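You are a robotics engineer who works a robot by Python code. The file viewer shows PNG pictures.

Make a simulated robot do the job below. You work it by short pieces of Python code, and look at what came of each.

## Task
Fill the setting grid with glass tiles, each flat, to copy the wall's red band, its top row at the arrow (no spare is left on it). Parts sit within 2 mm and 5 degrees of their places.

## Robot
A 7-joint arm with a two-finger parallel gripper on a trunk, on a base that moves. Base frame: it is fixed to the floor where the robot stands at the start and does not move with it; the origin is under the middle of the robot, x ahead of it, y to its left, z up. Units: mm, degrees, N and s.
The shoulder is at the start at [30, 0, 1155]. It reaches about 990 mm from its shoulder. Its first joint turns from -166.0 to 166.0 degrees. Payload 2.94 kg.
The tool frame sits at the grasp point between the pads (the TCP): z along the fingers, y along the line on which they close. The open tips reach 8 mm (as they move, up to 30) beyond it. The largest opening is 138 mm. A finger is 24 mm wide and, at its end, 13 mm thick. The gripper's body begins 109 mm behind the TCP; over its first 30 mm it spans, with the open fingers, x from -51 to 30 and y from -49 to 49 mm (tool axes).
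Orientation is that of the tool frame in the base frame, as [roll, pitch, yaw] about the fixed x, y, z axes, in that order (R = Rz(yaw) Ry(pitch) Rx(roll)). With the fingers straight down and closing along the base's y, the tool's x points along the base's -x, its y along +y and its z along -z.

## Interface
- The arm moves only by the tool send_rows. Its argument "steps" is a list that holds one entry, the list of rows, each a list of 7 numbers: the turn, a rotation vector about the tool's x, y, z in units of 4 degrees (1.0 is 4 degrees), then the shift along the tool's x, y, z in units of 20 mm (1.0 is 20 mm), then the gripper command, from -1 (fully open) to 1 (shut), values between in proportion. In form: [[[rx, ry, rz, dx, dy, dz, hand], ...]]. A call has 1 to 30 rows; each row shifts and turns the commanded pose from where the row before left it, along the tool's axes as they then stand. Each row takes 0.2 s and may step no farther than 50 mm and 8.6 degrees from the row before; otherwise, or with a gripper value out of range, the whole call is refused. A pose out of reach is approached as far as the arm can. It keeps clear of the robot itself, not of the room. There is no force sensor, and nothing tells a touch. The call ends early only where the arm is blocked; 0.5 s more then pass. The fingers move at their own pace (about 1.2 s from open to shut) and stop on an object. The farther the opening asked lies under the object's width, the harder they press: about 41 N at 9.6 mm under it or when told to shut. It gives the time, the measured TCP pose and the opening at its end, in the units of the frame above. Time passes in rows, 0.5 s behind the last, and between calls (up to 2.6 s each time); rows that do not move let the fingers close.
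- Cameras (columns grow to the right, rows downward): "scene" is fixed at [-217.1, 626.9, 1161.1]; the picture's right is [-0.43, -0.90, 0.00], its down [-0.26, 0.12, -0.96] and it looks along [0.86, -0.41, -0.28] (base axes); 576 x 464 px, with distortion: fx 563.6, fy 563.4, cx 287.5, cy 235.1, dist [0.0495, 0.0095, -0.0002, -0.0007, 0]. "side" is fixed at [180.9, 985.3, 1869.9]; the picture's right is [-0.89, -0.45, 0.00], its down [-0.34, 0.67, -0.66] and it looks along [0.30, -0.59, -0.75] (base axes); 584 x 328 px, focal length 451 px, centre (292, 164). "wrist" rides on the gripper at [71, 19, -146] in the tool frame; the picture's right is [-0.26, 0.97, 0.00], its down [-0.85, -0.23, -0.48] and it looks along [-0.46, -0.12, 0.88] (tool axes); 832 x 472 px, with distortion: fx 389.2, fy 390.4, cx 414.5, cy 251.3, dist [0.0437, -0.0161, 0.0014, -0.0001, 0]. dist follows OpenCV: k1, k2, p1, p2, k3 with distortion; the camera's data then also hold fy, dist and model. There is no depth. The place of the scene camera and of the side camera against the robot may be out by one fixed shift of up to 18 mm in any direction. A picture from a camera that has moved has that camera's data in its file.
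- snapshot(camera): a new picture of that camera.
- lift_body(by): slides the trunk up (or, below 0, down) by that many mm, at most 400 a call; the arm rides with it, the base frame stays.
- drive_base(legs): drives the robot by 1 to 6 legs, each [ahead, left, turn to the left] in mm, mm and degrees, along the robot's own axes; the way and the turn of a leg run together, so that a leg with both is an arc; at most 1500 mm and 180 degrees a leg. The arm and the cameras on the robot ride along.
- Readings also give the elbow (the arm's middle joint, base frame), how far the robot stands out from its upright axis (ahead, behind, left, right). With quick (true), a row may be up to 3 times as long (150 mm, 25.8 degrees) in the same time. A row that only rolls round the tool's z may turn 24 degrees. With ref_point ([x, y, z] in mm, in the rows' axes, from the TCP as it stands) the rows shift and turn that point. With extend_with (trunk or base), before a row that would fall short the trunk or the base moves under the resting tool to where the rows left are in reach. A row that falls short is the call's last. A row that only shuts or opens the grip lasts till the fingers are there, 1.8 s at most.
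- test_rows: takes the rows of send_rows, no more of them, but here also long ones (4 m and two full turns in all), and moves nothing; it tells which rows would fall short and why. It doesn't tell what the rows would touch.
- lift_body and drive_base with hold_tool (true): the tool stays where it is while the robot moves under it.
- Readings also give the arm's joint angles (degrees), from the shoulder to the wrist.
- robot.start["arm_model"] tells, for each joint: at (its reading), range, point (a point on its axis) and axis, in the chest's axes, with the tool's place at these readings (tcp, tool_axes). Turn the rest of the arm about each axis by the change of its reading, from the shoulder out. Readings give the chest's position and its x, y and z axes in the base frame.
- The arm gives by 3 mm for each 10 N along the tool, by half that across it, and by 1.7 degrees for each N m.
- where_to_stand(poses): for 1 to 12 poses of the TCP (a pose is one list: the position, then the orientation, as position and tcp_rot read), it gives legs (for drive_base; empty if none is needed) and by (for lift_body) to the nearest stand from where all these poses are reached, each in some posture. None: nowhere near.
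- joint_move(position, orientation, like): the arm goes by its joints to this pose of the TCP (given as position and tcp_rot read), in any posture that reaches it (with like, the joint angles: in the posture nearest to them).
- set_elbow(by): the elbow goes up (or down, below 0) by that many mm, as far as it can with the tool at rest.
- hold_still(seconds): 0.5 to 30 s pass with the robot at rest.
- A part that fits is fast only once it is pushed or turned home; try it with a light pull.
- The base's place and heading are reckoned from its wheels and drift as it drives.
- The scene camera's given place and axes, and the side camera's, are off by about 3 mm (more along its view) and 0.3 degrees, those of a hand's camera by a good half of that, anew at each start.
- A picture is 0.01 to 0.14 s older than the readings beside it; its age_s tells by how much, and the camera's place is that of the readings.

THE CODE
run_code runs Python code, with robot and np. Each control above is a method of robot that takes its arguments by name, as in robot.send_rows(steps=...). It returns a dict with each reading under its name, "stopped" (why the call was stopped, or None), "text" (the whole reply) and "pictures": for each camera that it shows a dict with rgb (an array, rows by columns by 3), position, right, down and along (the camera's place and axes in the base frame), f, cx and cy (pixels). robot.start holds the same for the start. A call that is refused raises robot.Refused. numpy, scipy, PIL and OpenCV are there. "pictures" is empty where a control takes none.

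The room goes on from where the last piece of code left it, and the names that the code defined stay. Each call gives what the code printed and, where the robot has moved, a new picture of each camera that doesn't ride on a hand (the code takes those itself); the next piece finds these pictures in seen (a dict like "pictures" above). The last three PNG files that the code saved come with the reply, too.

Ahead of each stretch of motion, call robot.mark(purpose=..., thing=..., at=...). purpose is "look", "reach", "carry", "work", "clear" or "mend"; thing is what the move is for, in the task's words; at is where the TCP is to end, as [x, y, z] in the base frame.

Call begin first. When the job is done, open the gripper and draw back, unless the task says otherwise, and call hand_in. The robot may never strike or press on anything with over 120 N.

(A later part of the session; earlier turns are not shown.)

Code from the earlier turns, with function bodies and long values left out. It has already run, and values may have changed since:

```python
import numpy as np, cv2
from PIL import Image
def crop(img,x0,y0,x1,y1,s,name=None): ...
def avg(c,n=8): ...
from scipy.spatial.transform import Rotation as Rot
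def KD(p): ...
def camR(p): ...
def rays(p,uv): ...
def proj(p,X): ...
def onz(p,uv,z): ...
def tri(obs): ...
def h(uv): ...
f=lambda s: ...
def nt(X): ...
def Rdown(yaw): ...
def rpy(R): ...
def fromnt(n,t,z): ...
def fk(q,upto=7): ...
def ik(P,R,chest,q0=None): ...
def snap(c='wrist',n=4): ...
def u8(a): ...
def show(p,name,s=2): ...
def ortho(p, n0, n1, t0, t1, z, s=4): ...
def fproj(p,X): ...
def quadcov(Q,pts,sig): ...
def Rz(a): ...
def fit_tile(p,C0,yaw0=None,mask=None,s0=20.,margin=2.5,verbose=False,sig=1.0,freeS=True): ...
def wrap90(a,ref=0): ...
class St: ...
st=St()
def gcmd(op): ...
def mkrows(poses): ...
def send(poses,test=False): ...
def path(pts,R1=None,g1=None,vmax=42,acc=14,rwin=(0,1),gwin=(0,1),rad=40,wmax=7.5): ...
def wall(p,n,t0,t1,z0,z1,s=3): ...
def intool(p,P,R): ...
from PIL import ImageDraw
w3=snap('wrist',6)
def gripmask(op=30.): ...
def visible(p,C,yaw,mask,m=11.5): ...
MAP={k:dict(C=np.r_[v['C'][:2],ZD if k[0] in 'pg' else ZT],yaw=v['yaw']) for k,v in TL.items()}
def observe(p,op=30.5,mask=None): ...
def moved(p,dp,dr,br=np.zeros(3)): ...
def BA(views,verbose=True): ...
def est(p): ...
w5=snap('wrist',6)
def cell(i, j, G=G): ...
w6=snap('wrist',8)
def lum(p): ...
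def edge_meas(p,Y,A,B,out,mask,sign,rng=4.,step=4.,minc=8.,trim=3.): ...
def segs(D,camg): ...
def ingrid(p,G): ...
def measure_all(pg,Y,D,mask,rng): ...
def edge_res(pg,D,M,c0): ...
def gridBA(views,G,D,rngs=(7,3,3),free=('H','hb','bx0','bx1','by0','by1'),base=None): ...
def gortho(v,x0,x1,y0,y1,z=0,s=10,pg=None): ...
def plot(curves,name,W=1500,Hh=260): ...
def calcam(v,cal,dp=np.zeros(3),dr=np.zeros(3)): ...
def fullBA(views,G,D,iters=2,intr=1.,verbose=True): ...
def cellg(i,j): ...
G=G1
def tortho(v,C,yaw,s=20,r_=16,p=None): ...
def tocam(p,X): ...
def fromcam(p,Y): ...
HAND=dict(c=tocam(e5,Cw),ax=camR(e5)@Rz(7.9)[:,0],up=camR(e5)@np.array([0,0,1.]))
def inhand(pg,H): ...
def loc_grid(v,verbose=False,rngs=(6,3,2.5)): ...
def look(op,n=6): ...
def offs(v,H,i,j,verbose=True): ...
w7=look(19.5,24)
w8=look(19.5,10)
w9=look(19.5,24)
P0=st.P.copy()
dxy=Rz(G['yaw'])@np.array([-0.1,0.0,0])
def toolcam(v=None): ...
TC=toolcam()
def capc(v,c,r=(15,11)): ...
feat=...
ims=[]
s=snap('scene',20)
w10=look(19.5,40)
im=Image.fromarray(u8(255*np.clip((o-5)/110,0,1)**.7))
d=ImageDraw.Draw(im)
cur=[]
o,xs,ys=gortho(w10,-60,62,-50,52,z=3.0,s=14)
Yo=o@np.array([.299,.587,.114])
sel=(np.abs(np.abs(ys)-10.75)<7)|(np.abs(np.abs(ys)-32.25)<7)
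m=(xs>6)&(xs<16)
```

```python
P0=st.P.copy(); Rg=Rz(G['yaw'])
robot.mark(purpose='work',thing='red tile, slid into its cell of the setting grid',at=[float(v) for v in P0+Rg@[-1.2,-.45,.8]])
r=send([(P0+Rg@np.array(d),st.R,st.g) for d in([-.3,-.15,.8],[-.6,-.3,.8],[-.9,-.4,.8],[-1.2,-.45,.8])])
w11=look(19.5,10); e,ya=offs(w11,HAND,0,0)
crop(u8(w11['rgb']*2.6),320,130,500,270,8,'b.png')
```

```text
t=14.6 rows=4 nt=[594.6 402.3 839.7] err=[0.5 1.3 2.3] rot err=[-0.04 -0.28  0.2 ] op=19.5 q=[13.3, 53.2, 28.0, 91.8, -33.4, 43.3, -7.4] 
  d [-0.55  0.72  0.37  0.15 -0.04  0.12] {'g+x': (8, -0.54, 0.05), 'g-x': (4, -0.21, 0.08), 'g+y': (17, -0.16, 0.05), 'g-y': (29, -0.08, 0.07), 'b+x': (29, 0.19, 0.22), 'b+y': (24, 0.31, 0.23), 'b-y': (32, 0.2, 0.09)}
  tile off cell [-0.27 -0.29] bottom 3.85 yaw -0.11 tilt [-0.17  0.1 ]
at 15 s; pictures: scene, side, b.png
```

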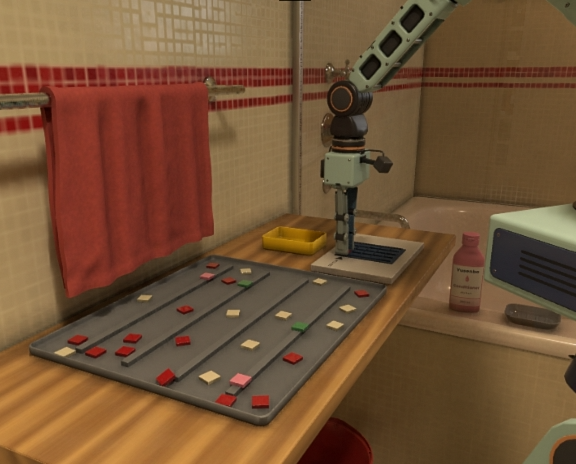

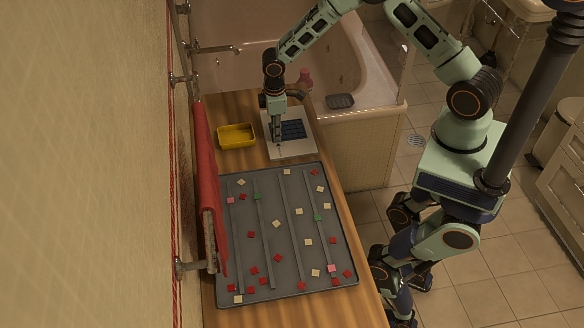

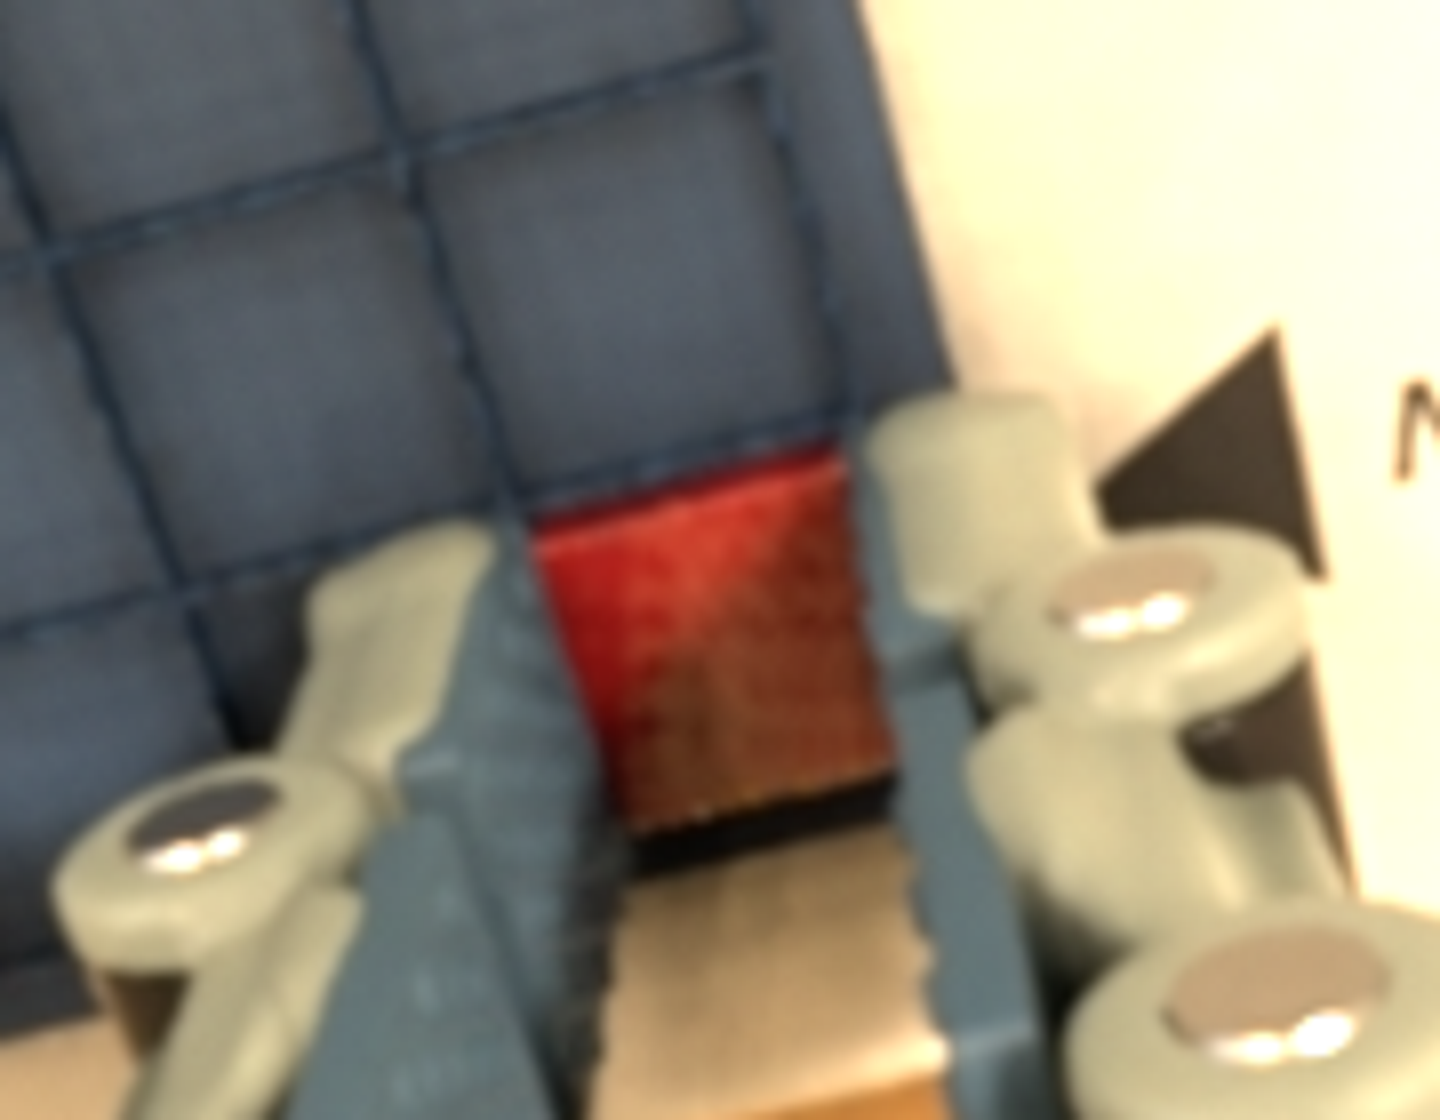

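```python
P0=st.P.copy()
r=send([(P0+Rg@np.array(d),st.R,st.g) for d in([-.3,.05,0],[-.6,.1,0],[-.85,.15,0])])
w12=look(19.5,10); e,ya=offs(w12,HAND,0,0)
crop(u8(w12['rgb']*2.6),320,130,500,270,8,'b.png')
```

```text
t=15.3 rows=3 nt=[594.4 402.4 839.7] err=[1.1 1.5 2.3] rot err=[-0.04 -0.28  0.2 ] op=19.5 q=[13.4, 53.2, 28.1, 91.9, -33.4, 43.2, -7.4] 
  d [-0.6   0.82  0.33  0.14 -0.06  0.11] {'g+x': (8, -0.56, 0.05), 'g-x': (4, -0.22, 0.1), 'g+y': (17, -0.15, 0.05), 'g-y': (29, -0.08, 0.08), 'b+x': (29, 0.2, 0.21), 'b+y': (24, 0.29, 0.2), 'b-y': (32, 0.2, 0.08)}
  tile off cell [-0.39 -0.33] bottom 3.86 yaw -0.09 tilt [-0.21  0.1 ]
at 15 s; pictures: scene, side, b.png
```

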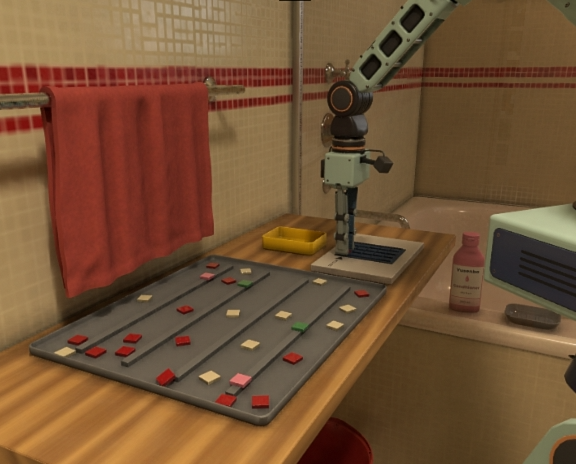

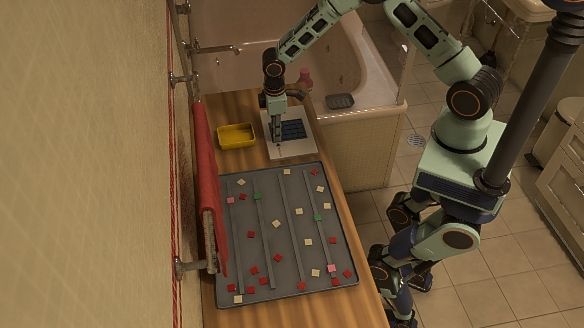

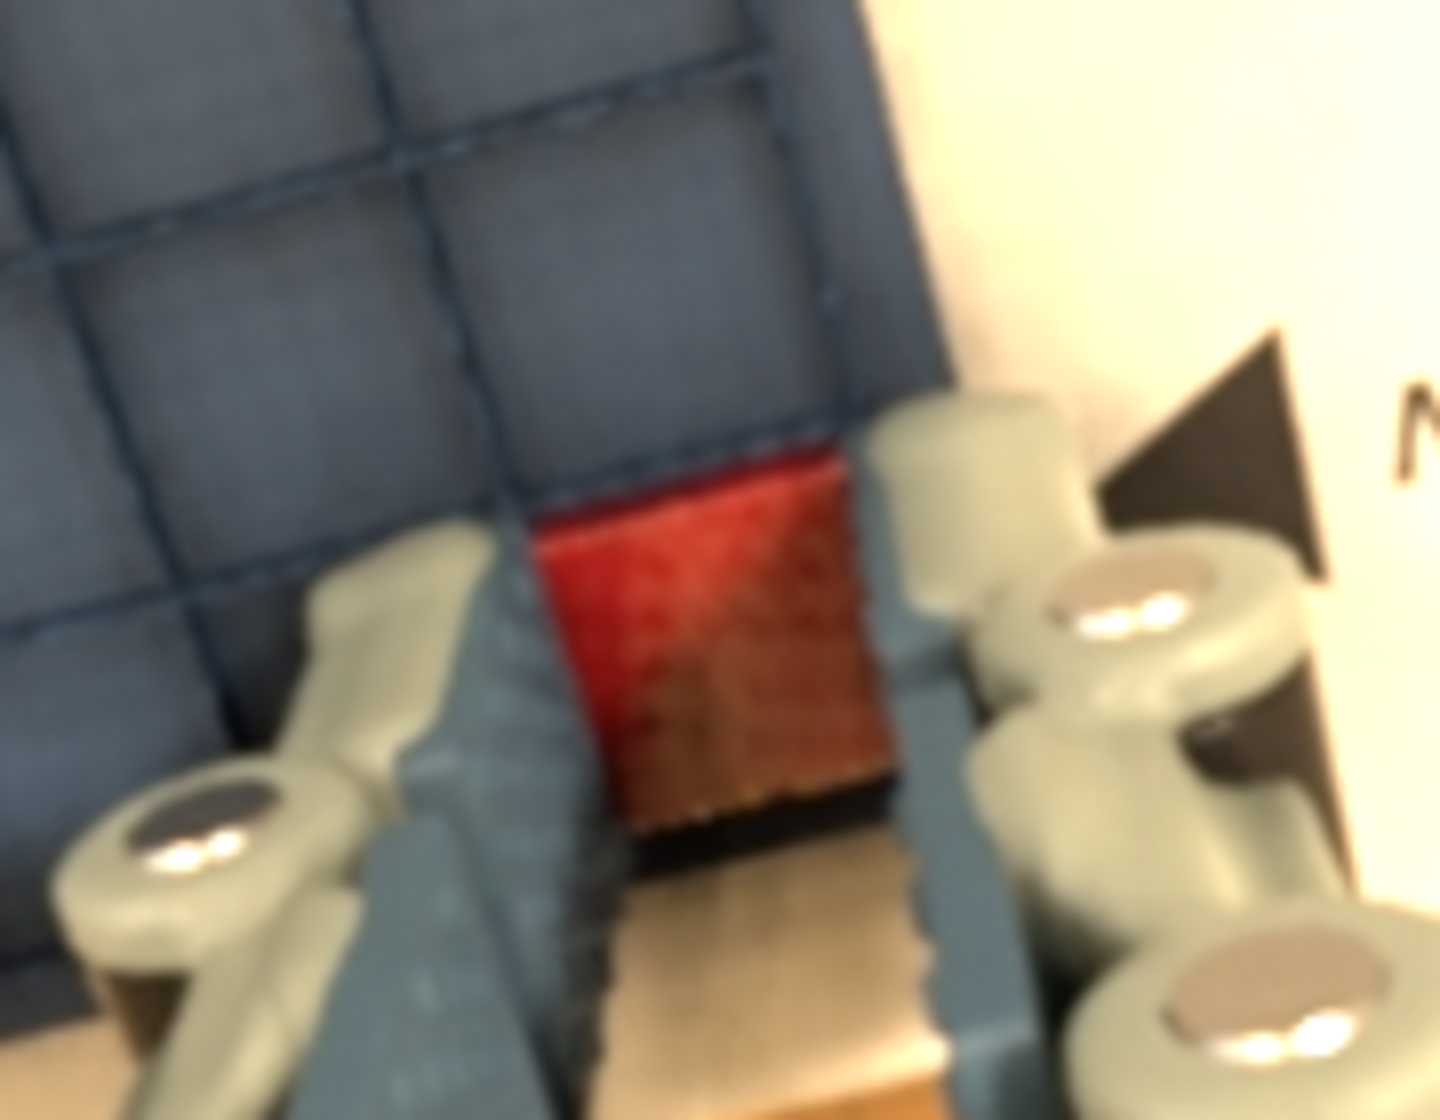

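```python
P0=st.P.copy()
robot.mark(purpose='mend',thing='red tile resting on a rib of the setting grid',at=[float(v) for v in P0+Rg@[.7,.3,2.3]])
r=send([(P0+Rg@np.array(d),st.R,st.g) for d in([.7,.3,1.0],[.7,.3,2.3])])
w13=look(19.5,10); e,ya=offs(w13,HAND,0,0)
for v in(w6,w7,w8,w9,w10,w11,w12,w13):
    c=inhand(v['pg'],HAND)[0]-cellg(0,0); cm=Rg.T@(v['cmd'][0]-w9['cmd'][0]); print(cm.round(2),c.round(2),(c-cm).round(2))
```

```text
t=15.9 rows=2 nt=[593.4 403.3 839.5] err=[ 0.6 -0.5 -0.2] rot err=[-0.1 -0.2  0.2] op=19.5 q=[13.5, 53.1, 28.1, 92.0, -33.4, 43.3, -7.4] 
  d [ 0.65  0.37 -0.73  0.15 -0.09  0.07] {'g+x': (8, -0.61, 0.06), 'g-x': (5, -0.19, 0.06), 'g+y': (17, -0.16, 0.05), 'g-y': (29, -0.08, 0.08), 'b+x': (29, 0.19, 0.2), 'b+y': (25, 0.29, 0.23), 'b-y': (33, 0.18, 0.08)}
  tile off cell [-0.88 -0.33] bottom 3.95 yaw -0.09 tilt [-0.18  0.06]
[-1.26 -2.32  3.19] [-0.76 -2.12 12.29] [0.5 0.2 9.1]
[-0.5 -0.2 -1.5] [-0.53 -0.3   7.85] [-0.03 -0.1   9.35]
[ 0.  0. -5.] [-0.53 -0.29  7.83] [-0.53 -0.29 12.83]
[0. 0. 0.] [-0.23 -0.03  8.61] [-0.23 -0.03  8.61]
[-0.1 -0.  -3.2] [-0.23  0.05  7.82] [-0.13  0.05 11.02]
[-1.3  -0.45 -2.4 ] [-0.27 -0.29  7.85] [ 1.03  0.16 10.25]
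[-2.15 -0.3  -2.4 ] [-0.39 -0.33  7.86] [ 1.76 -0.03 10.26]
[-1.45  0.   -0.1 ] [-0.88 -0.33  7.95] [ 0.57 -0.33  8.05]
at 16 s; pictures: scene, side
```

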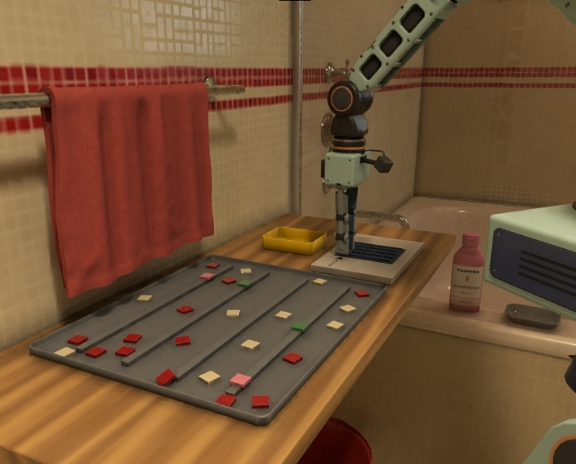

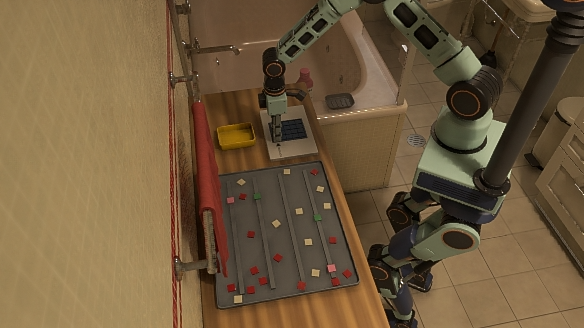

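```python
P0=st.P.copy()
robot.mark(purpose='carry',thing='red tile into its cell of the setting grid',at=[float(v) for v in P0+Rg@[0,.4,-3]])
r=send([(P0+Rg@np.array(d),st.R,st.g) for d in([0.1,.4,.4],[0.1,.4,.4],[0.1,.4,-1.3],[0.1,.4,-3.0])])
w14=look(19.5,10); e,ya=offs(w14,HAND,0,0)
crop(u8(w14['rgb']*2.6),320,130,500,270,8,'b.png')
```

```text
t=16.9 rows=4 nt=[593.5 403.2 839.3] err=[ 0.7 -0.8  2.6] rot err=[-0.1 -0.2  0.2] op=19.5 q=[13.3, 53.2, 28.0, 91.9, -33.4, 43.3, -7.3] 
  d [ 0.67  0.36 -0.71  0.12 -0.08  0.07] {'g+x': (8, -0.58, 0.04), 'g-x': (5, -0.19, 0.08), 'g+y': (17, -0.16, 0.05), 'g-y': (29, -0.08, 0.08), 'b+x': (29, 0.19, 0.2), 'b+y': (24, 0.29, 0.22), 'b-y': (33, 0.18, 0.08)}
  tile off cell [-0.87 -0.29] bottom 3.85 yaw -0.13 tilt [-0.13  0.14]
at 17 s; pictures: scene, side, b.png
```

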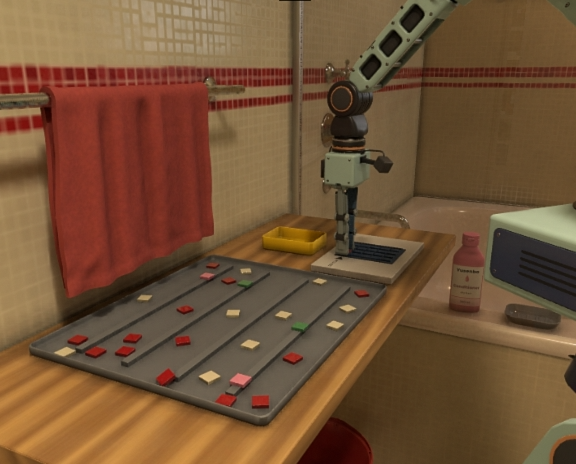

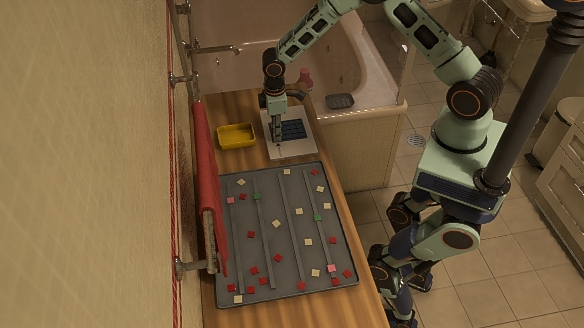

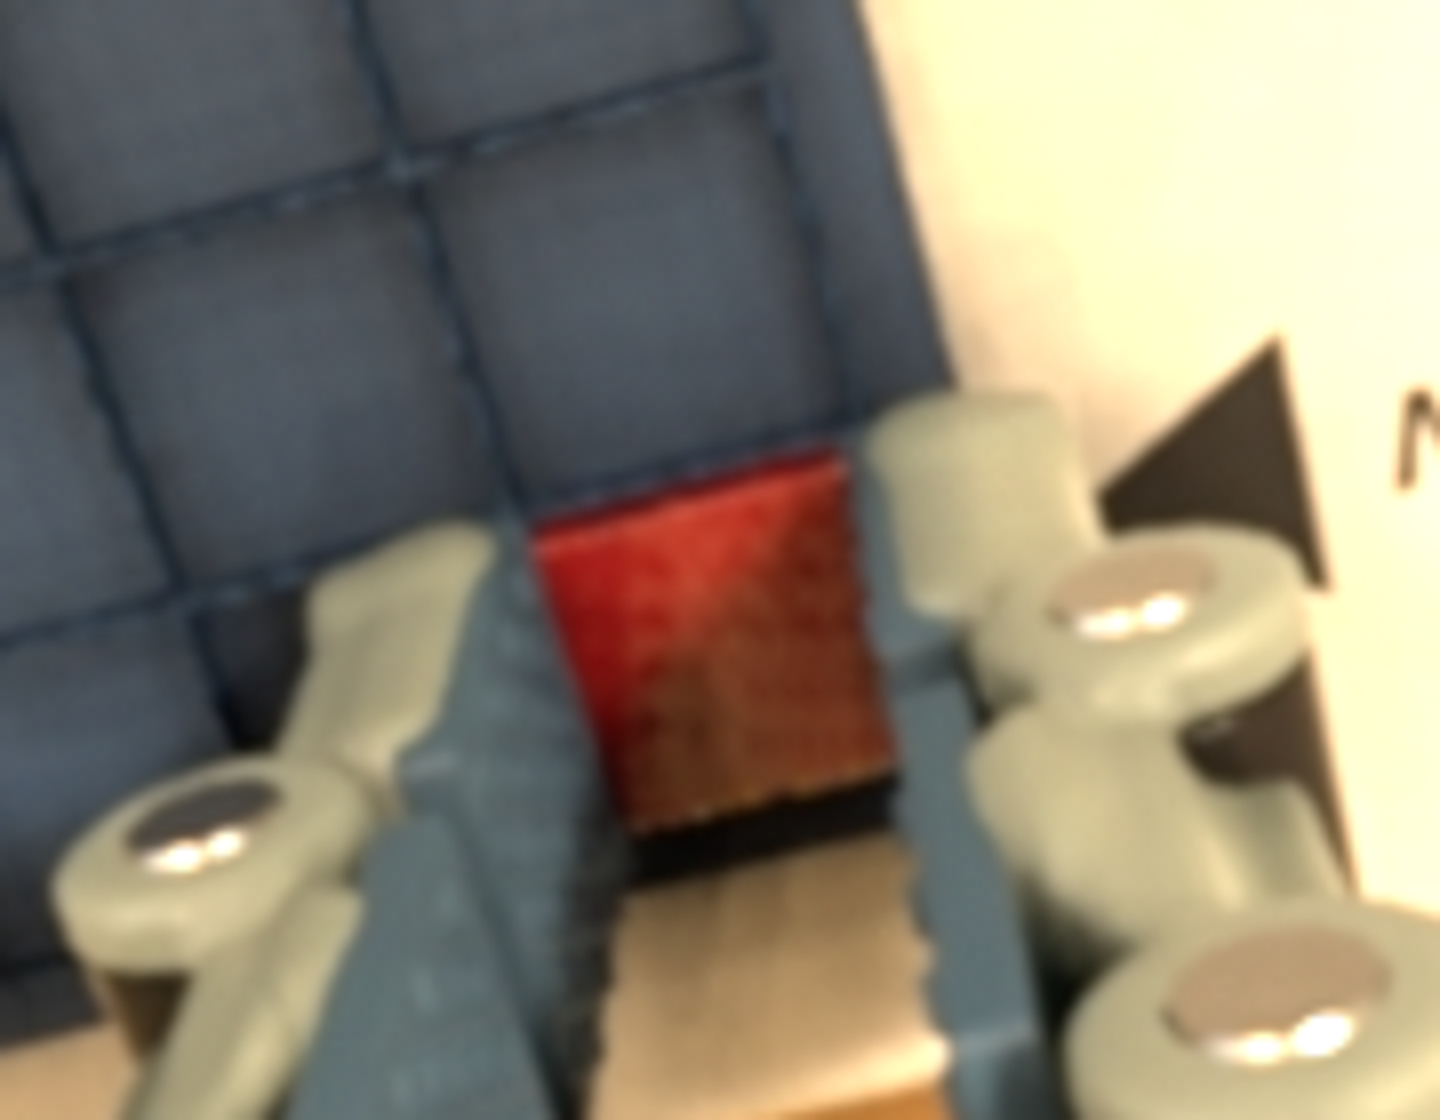

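```python
P0=st.P.copy()
robot.mark(purpose='mend',thing='red tile resting on a rib of the setting grid',at=[float(v) for v in P0+Rg@[.2,.3,4.3]])
r=send([(P0+Rg@np.array(d),st.R,st.g) for d in([0,0,3.0],[.2,.3,4.3])])
w15=look(19.5,10); e,ya=offs(w15,HAND,0,0)
v=w15; c=inhand(v['pg'],HAND)[0]-cellg(0,0); cm=Rg.T@(v['cmd'][0]-w9['cmd'][0]); print(cm.round(2),c.round(2),(c-cm).round(2))
a=np.hstack([np.array(crop(u8(v['rgb']*2.2),365,170,455,250,8)) for v in(w6,w15)]); Image.fromarray(a).save('a.png')
```

```text
t=17.6 rows=2 nt=[593.  402.4 841.6] err=[-0.2 -0.7  0.6] rot err=[-0.18 -0.26  0.1 ] op=19.5 q=[13.4, 52.9, 28.0, 92.0, -33.3, 43.5, -7.4] 
  d [ 0.42  1.13  0.48  0.14 -0.    0.15] {'g+x': (9, -0.56, 0.08), 'g-x': (5, -0.24, 0.08), 'g+y': (17, -0.15, 0.06), 'g-y': (29, -0.06, 0.06), 'b+x': (29, 0.18, 0.2), 'b+y': (25, 0.34, 0.3), 'b-y': (33, 0.17, 0.12)}
  tile off cell [-1.27 -0.56] bottom 5.84 yaw -0.13 tilt [-0.14  0.13]
[-1.15  0.7   1.2 ] [-1.27 -0.56  9.84] [-0.12 -1.26  8.64]
at 18 s; pictures: scene, side, a.png
```

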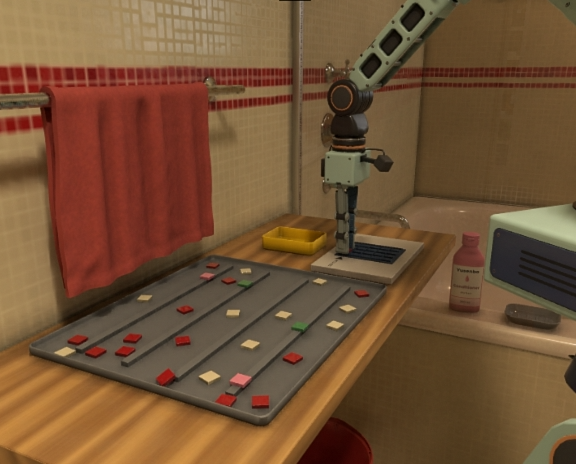

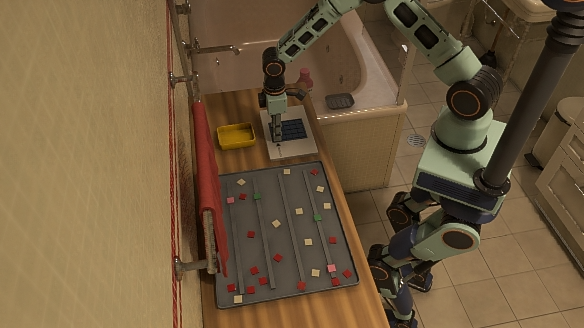

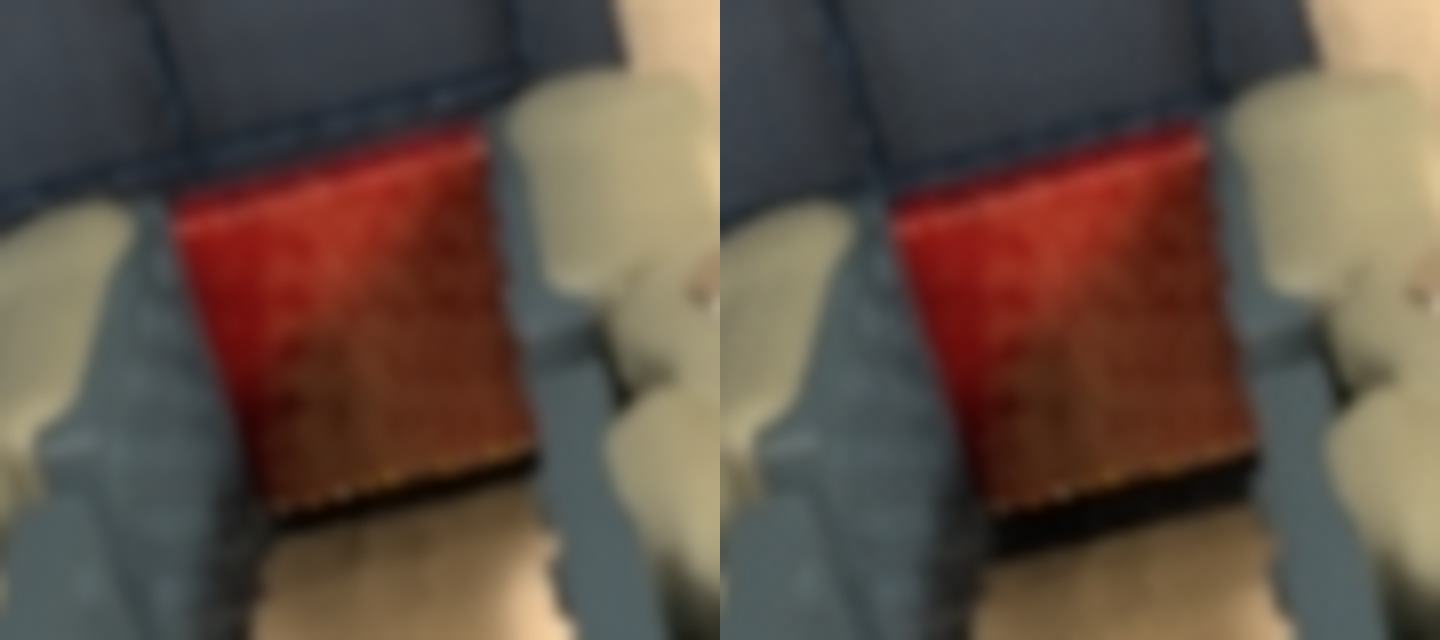

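```python
for nm,v in zip(range(6,16),(w6,w7,w8,w9,w10,w11,w12,w13,w14,w15)):
    f_=fit_tile(est(v),MAP['c8']['C'],MAP['c8']['yaw'],margin=2.)
    print(nm,(Rg.T@(f_['C']-MAP['c8']['C'])).round(2),'d',(Rg.T@v['d'][:3]).round(2),'cam rel cmd',(Rg.T@(v['position']-v['cmd'][0])).round(1),(Rg.T@(v['est']['position']-v['cmd'][0])).round(2))
```

```text
6 [-0.49 -0.01  0.  ] d [-0.83 -0.16 -0.42] cam rel cmd [-69.   20.1 147.5] [-69.88  20.82 147.09]
7 [-0.48 -0.03  0.  ] d [-0.35 -0.07 -0.76] cam rel cmd [-69.8  20.3 148.1] [-70.23  21.13 147.35]
8 [-0.5  -0.05  0.  ] d [-0.26 -0.04 -0.76] cam rel cmd [-70.3  20.3 151.6] [-70.6   21.18 150.85]
9 [-0.49 -0.05  0.  ] d [-0.02 -0.01  0.4 ] cam rel cmd [-70.1  20.4 146.3] [-70.17  21.31 146.7 ]
10 [-0.46 -0.03  0.  ] d [-0.17 -0.01  0.99] cam rel cmd [-70.1  20.6 148. ] [-70.31  21.5  149.  ]
11 [-0.48 -0.03  0.  ] d [0.   0.91 0.37] cam rel cmd [-69.3  19.5 147.8] [-69.38  21.32 148.17]
12 [-0.47 -0.03  0.  ] d [0.02 1.01 0.33] cam rel cmd [-68.7  19.2 147.8] [-68.77  21.09 148.13]
13 [-0.46  0.    0.  ] d [ 0.74 -0.1  -0.73] cam rel cmd [-70.5  19.9 146.7] [-69.88  20.67 145.98]
14 [-0.51 -0.02  0.  ] d [ 0.75 -0.12 -0.71] cam rel cmd [-70.5  19.9 149.6] [-69.8   20.63 148.9 ]
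15 [-0.56 -0.03  0.  ] d [1.02 0.64 0.48] cam rel cmd [-71.4  18.5 146.1] [-70.44  20.   146.58]
at 18 s; pictures: none, as the robot has not moved
```

```python
def tilepose(v,H):
    pg=v['pg']; c=fromcam(pg,H['c']); a=camR(pg).T@H['ax']; u=camR(pg).T@H['up']; a=a-u*(a@u); a/=np.linalg.norm(a)
    return c-4*u,np.c_[a,np.cross(u,a),u]   # bottom centre and axes in the grid frame
def Rtilt(th,ph): return Rot.from_rotvec(np.radians([ph,-th,0])).as_matrix()  # -x edge and -y edge low
def cmd_for(v,H,b,Rt):
    """commanded pose that takes the tile from where picture v shows it to bottom centre b, axes Rt (grid frame)"""
    b0,R0=tilepose(v,H); Pc,Rc=v['cmd']; Rg=Rz(G['yaw']); dR=Rg@Rt@R0.T@Rg.T
    off=Rc@np.array([0,0,30.])
    return Pc+off+Rg@(b-b0)-dR@off, dR@Rc
def report(v,H,i,j):
    loc_grid(v); b,Rt=tilepose(v,H); e=b-cellg(i,j)
    print(f'  bottom centre off {e.round(2)} yaw {np.degrees(np.arctan2(Rt[1,0],Rt[0,0])):.2f} tilt {np.degrees(-Rt[:2,2]).round(2)}'); return e,Rt
def lerp(a,b,w): return (a[0]+(b[0]-a[0])*w, a[1]@Rot.from_rotvec(w*Rot.from_matrix(a[1].T@b[1]).as_rotvec()).as_matrix())
RIB=3.85; TH,PH=4.,3.5
tgt=cmd_for(w15,HAND,cellg(0,0)+[0.1,0.6,RIB+2.6],Rtilt(TH,PH)); a=(st.P.copy(),st.R.copy())
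robot.mark(purpose='carry',thing='red tile, corner first into its cell',at=[float(x) for x in tgt[0]])
r=send([(*lerp(a,tgt,w),st.g) for w in(.3,.75,1)])
w16=look(19.5); report(w16,HAND,0,0)
tgt=cmd_for(w16,HAND,cellg(0,0)+[0.1,0.6,RIB-0.3],Rtilt(TH,PH)); a=(st.P.copy(),st.R.copy())
r=send([(*lerp(a,tgt,w),st.g) for w in(.6,1)])
w17=look(19.5); report(w17,HAND,0,0)
crop(u8(w17['rgb']*2.6),320,130,500,270,8,'b.png')
```

```text
t=18.6 rows=3 nt=[592.9 402.1 841.6] err=[-0.4  0.3  0.1] rot err=[-0.1   0.22 -0.01] op=19.5 q=[18.6, 53.6, 31.5, 93.1, -30.7, 41.2, -12.0] 
  bottom centre off [0.27 1.44 6.02] yaw -0.27 tilt [3.78 3.84]
t=19.2 rows=2 nt=[592.4 402.5 841.4] err=[-0.7  0.4  2.4] rot err=[-0.04  0.06 -0.16] op=19.5 q=[18.4, 53.4, 31.2, 93.5, -31.0, 40.5, -11.7] 
  bottom centre off [-0.02  1.01  5.79] yaw -0.25 tilt [3.94 3.43]
at 19 s; pictures: scene, side, b.png
```

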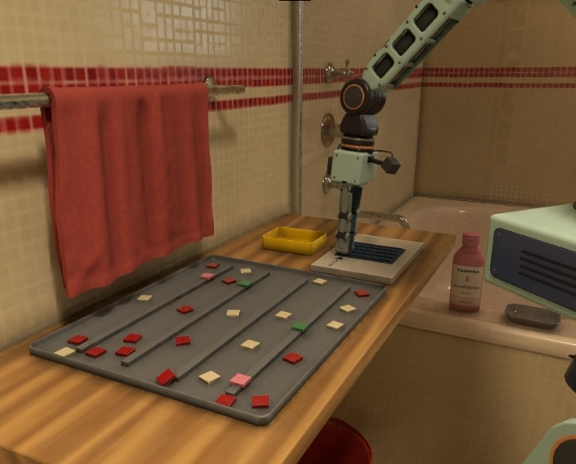

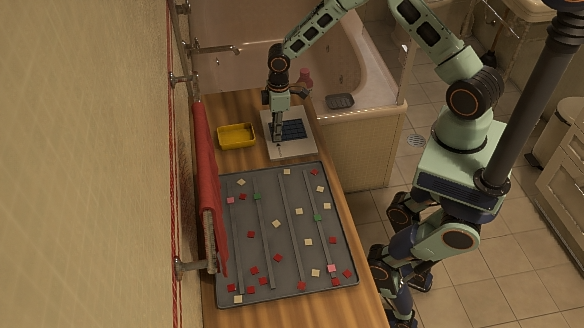

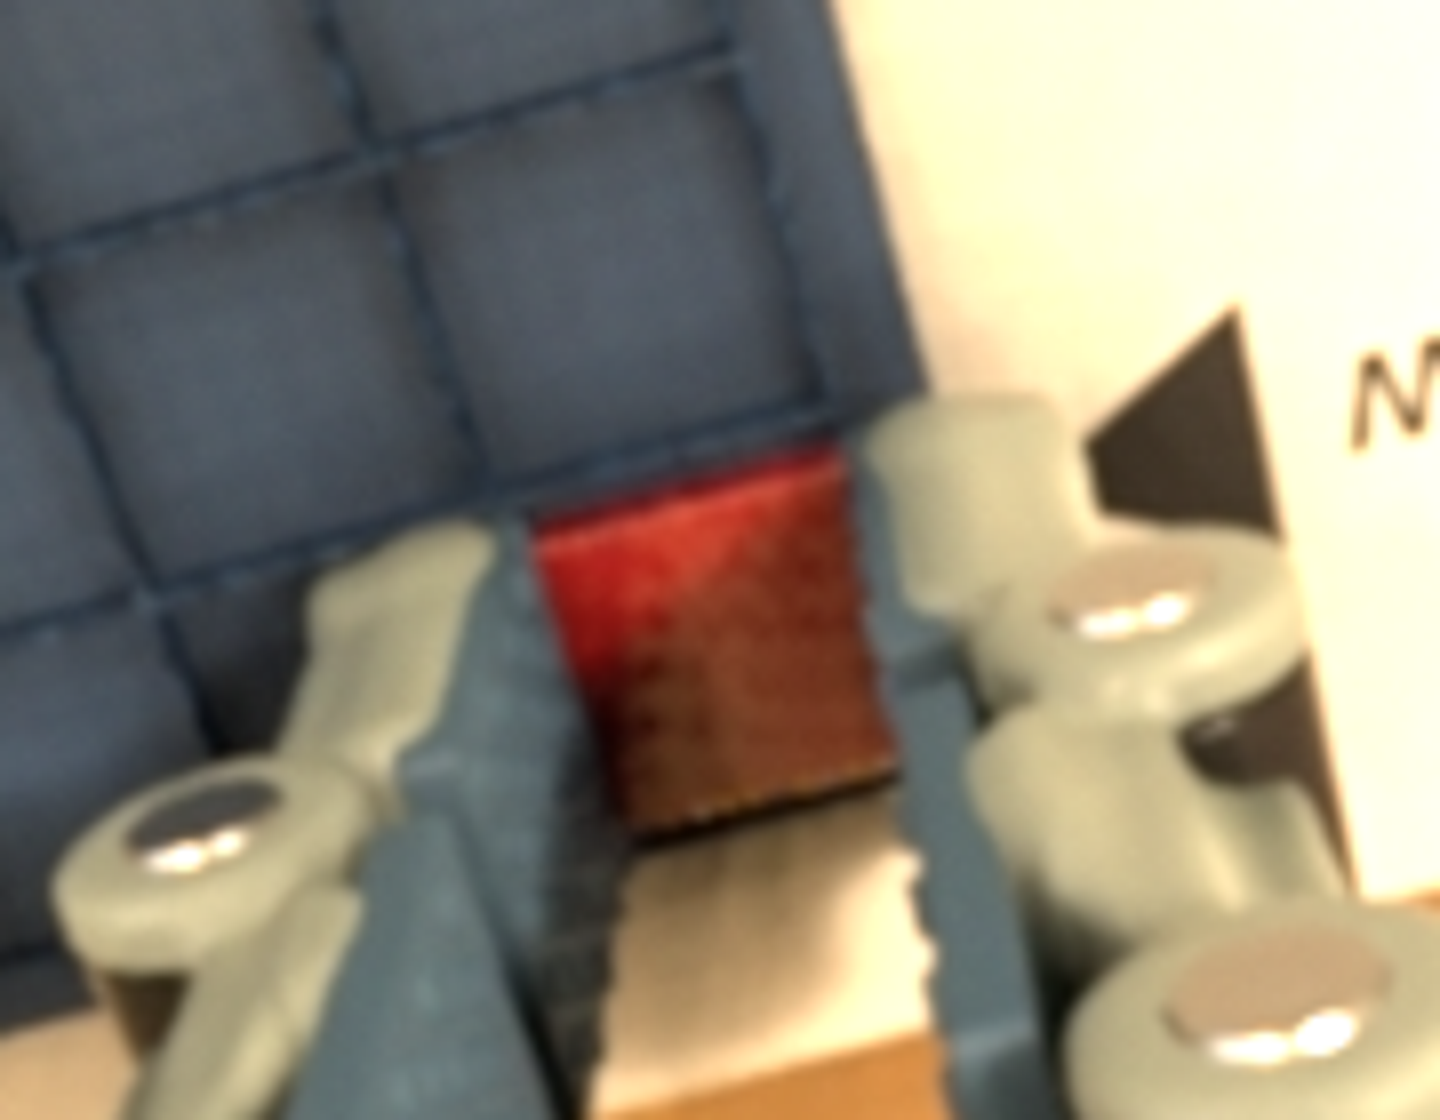

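```python
# reference the free-air picture w16, since w17 was under load
tgt=cmd_for(w16,HAND,cellg(0,0)+[-0.55,-0.15,RIB+0.5],np.eye(3)); a=(st.P.copy(),st.R.copy())
robot.mark(purpose='carry',thing='red tile into its cell of the setting grid',at=[float(x) for x in tgt[0]])
ps=[(*lerp(a,tgt,w),st.g) for w in(.25,.65,1)]
ps[0]=(ps[0][0]+[0,0,2.],)+ps[0][1:]; ps[1]=(ps[1][0]+[0,0,1.2],)+ps[1][1:]
r=send(ps)
w18=look(19.5); report(w18,HAND,0,0)
crop(u8(w18['rgb']*2.6),320,130,500,270,8,'b.png')
crop(u8(avg('scene',16)*1.5),200,370,280,420,18,'a.png')
```

```text
t=20.9 rows=3 nt=[594.7 402.4 841.4] err=[0.6 0.2 1.4] rot err=[-0.19 -0.06 -0.18] op=19.5 q=[12.9, 52.8, 27.6, 92.1, -33.2, 43.2, -7.2] 
  bottom centre off [-0.9   0.35  5.  ] yaw -0.15 tilt [ 0.13 -0.27]
at 21 s; pictures: scene, side, b.png, a.png
```

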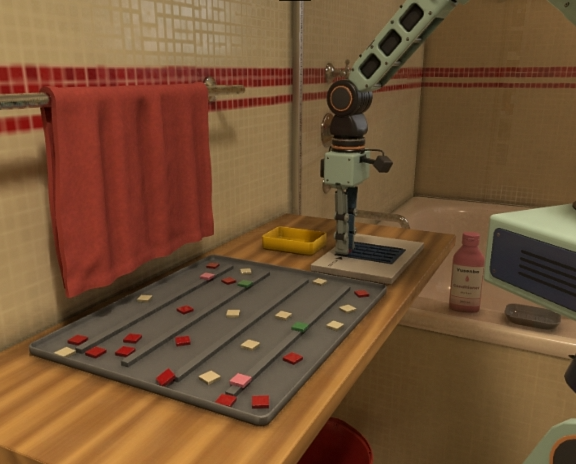

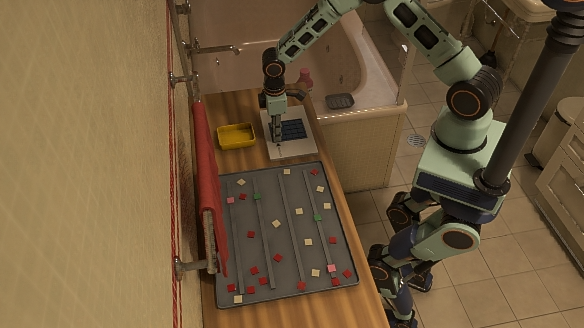

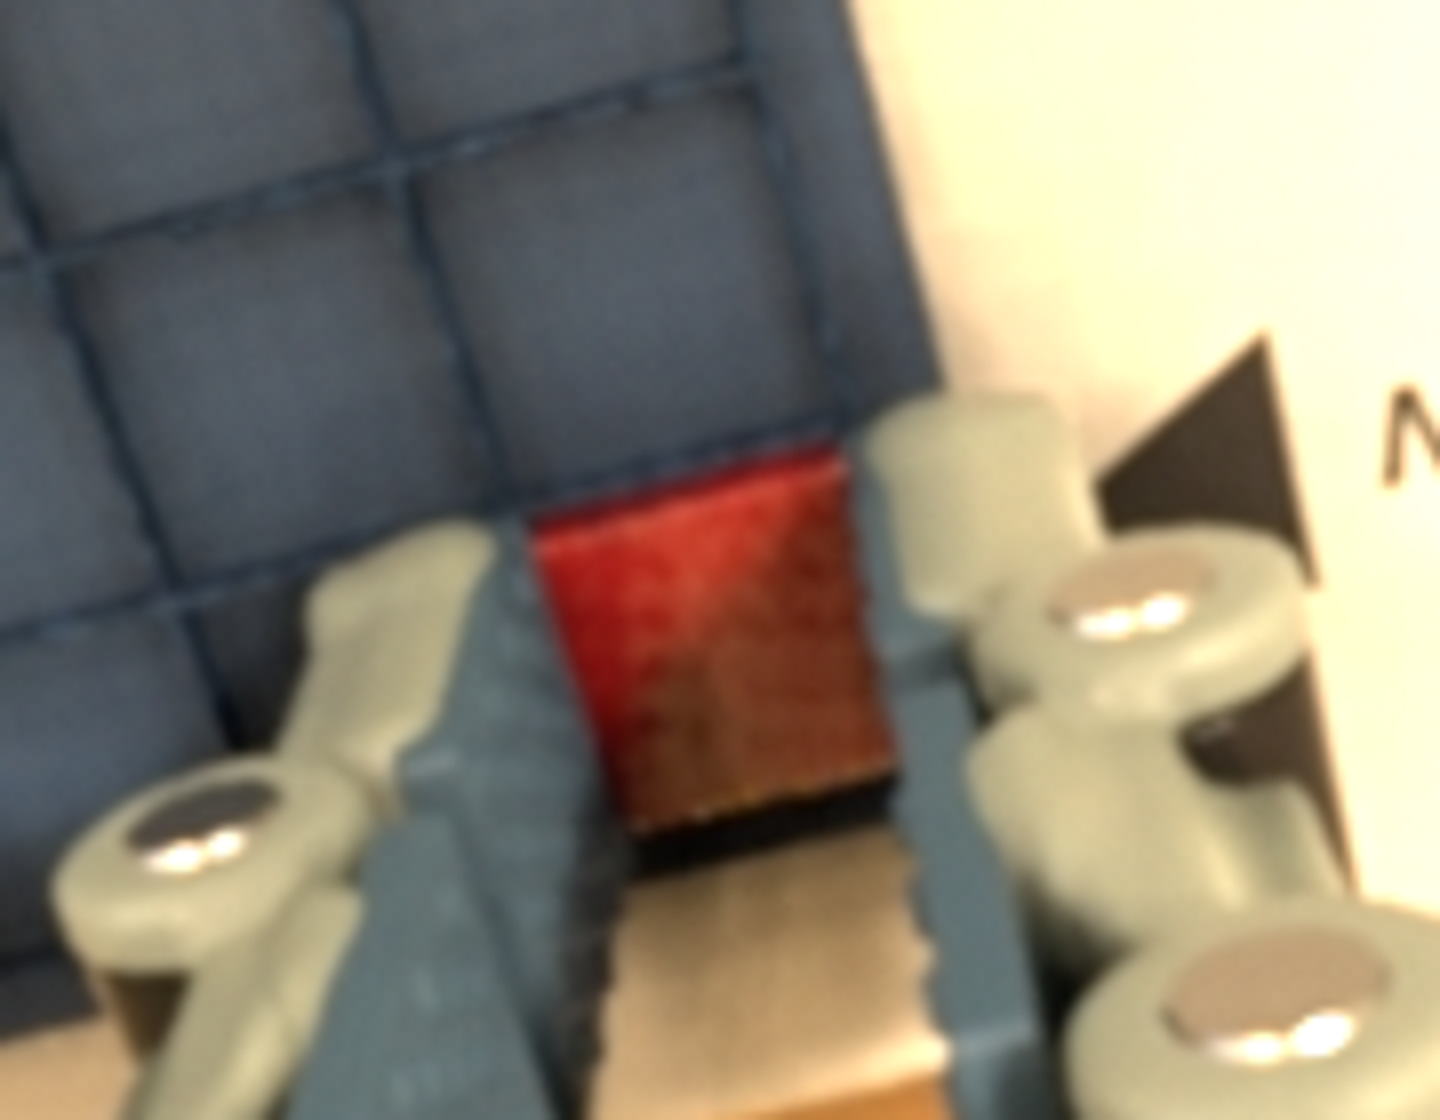

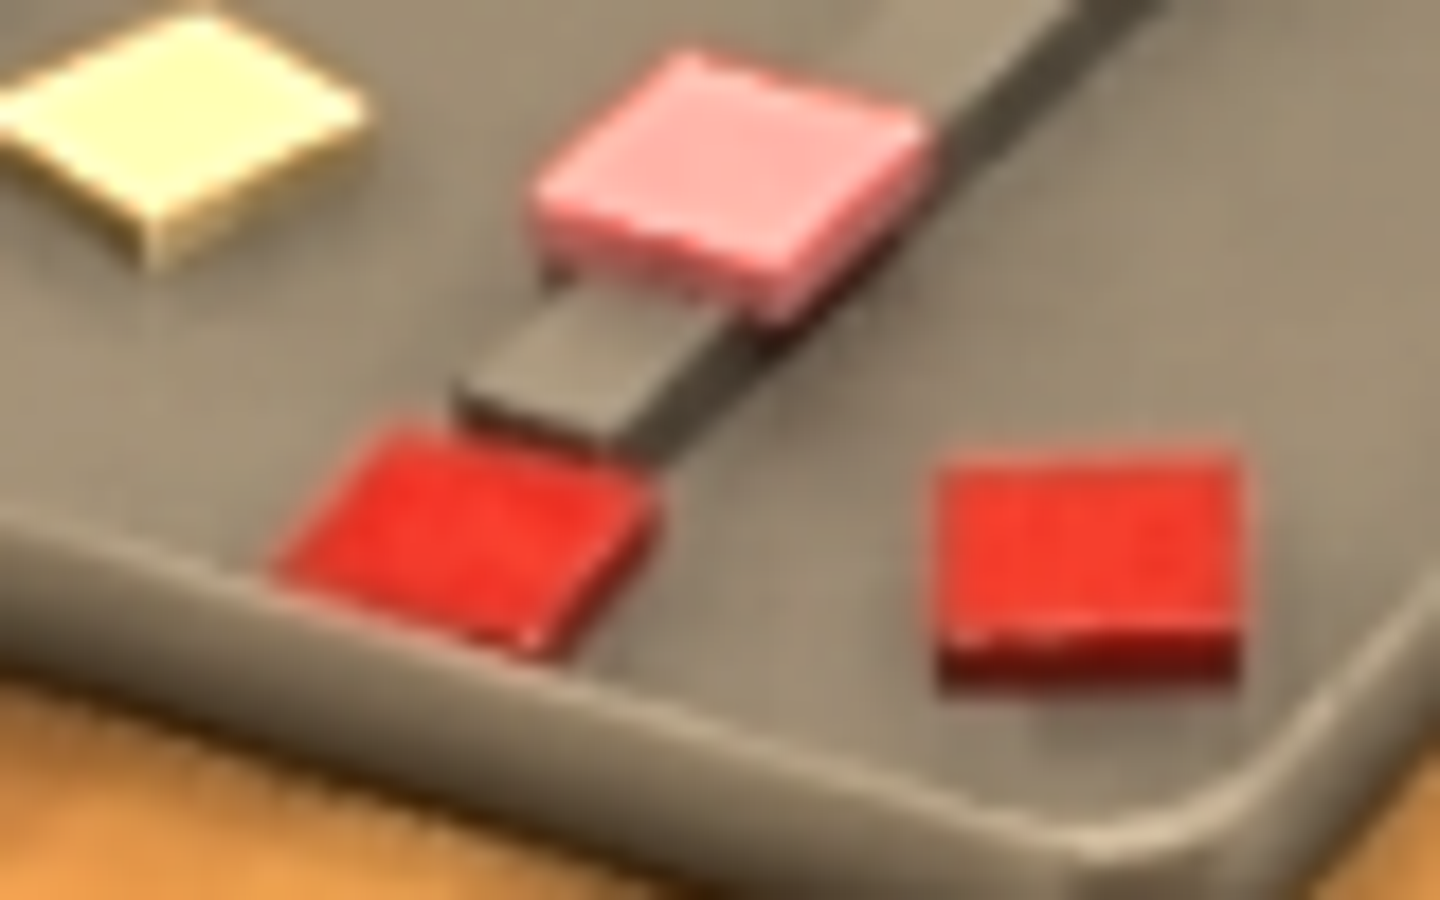

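```python
tgt=cmd_for(w18,HAND,cellg(0,0)+[-0.55,-0.25,RIB-0.2],np.eye(3)); a=(st.P.copy(),st.R.copy())
r=send([(*lerp(a,tgt,w),st.g) for w in(.7,1)])
w19=look(19.5); report(w19,HAND,0,0)
robot.mark(purpose='clear',thing='red tile',at=[float(x) for x in st.P])
r=send([(st.P,st.R,gcmd(27))])
w20=look(27,12); report(w20,HAND,0,0)
crop(u8(w20['rgb']*2.6),320,130,500,270,8,'b.png')
o,xs,ys=gortho(w20,22,62,12,52,z=3.0,s=28); im=Image.fromarray(u8(255*np.clip((o-5)/110,0,1)**.7)); d=ImageDraw.Draw(im)
for x in (32.25,53.75): d.line([0,(62-x)*28,60,(62-x)*28],fill='yellow'); d.line([1060,(62-x)*28,1120,(62-x)*28],fill='yellow')
for y in (21.5,43): d.line([(52-y)*28,1080,(52-y)*28,1120],fill='yellow'); d.line([(52-y)*28,0,(52-y)*28,60],fill='yellow')
im.save('a.png')
```

```text
t=21.4 rows=2 nt=[593.4 402.8 839.9] err=[-0.9 -0.6  1.3] rot err=[-0.13  0.08  0.17] op=19.5 q=[13.2, 53.3, 27.9, 91.5, -33.0, 43.8, -8.1] 
  bottom centre off [-0.88  0.36  3.96] yaw 0.32 tilt [-0.12  0.01]
t=22.0 rows=1 nt=[593.5 402.6 840.3] err=[-1.  -0.4  1.7] rot err=[-0.21  0.02  0.17] op=26.7 q=[13.1, 53.3, 27.9, 91.6, -33.0, 43.7, -8.1] 
  bottom centre off [-0.91  0.68  4.37] yaw 0.39 tilt [-0.07  0.03]
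at 22 s; pictures: scene, side, b.png, a.png
```

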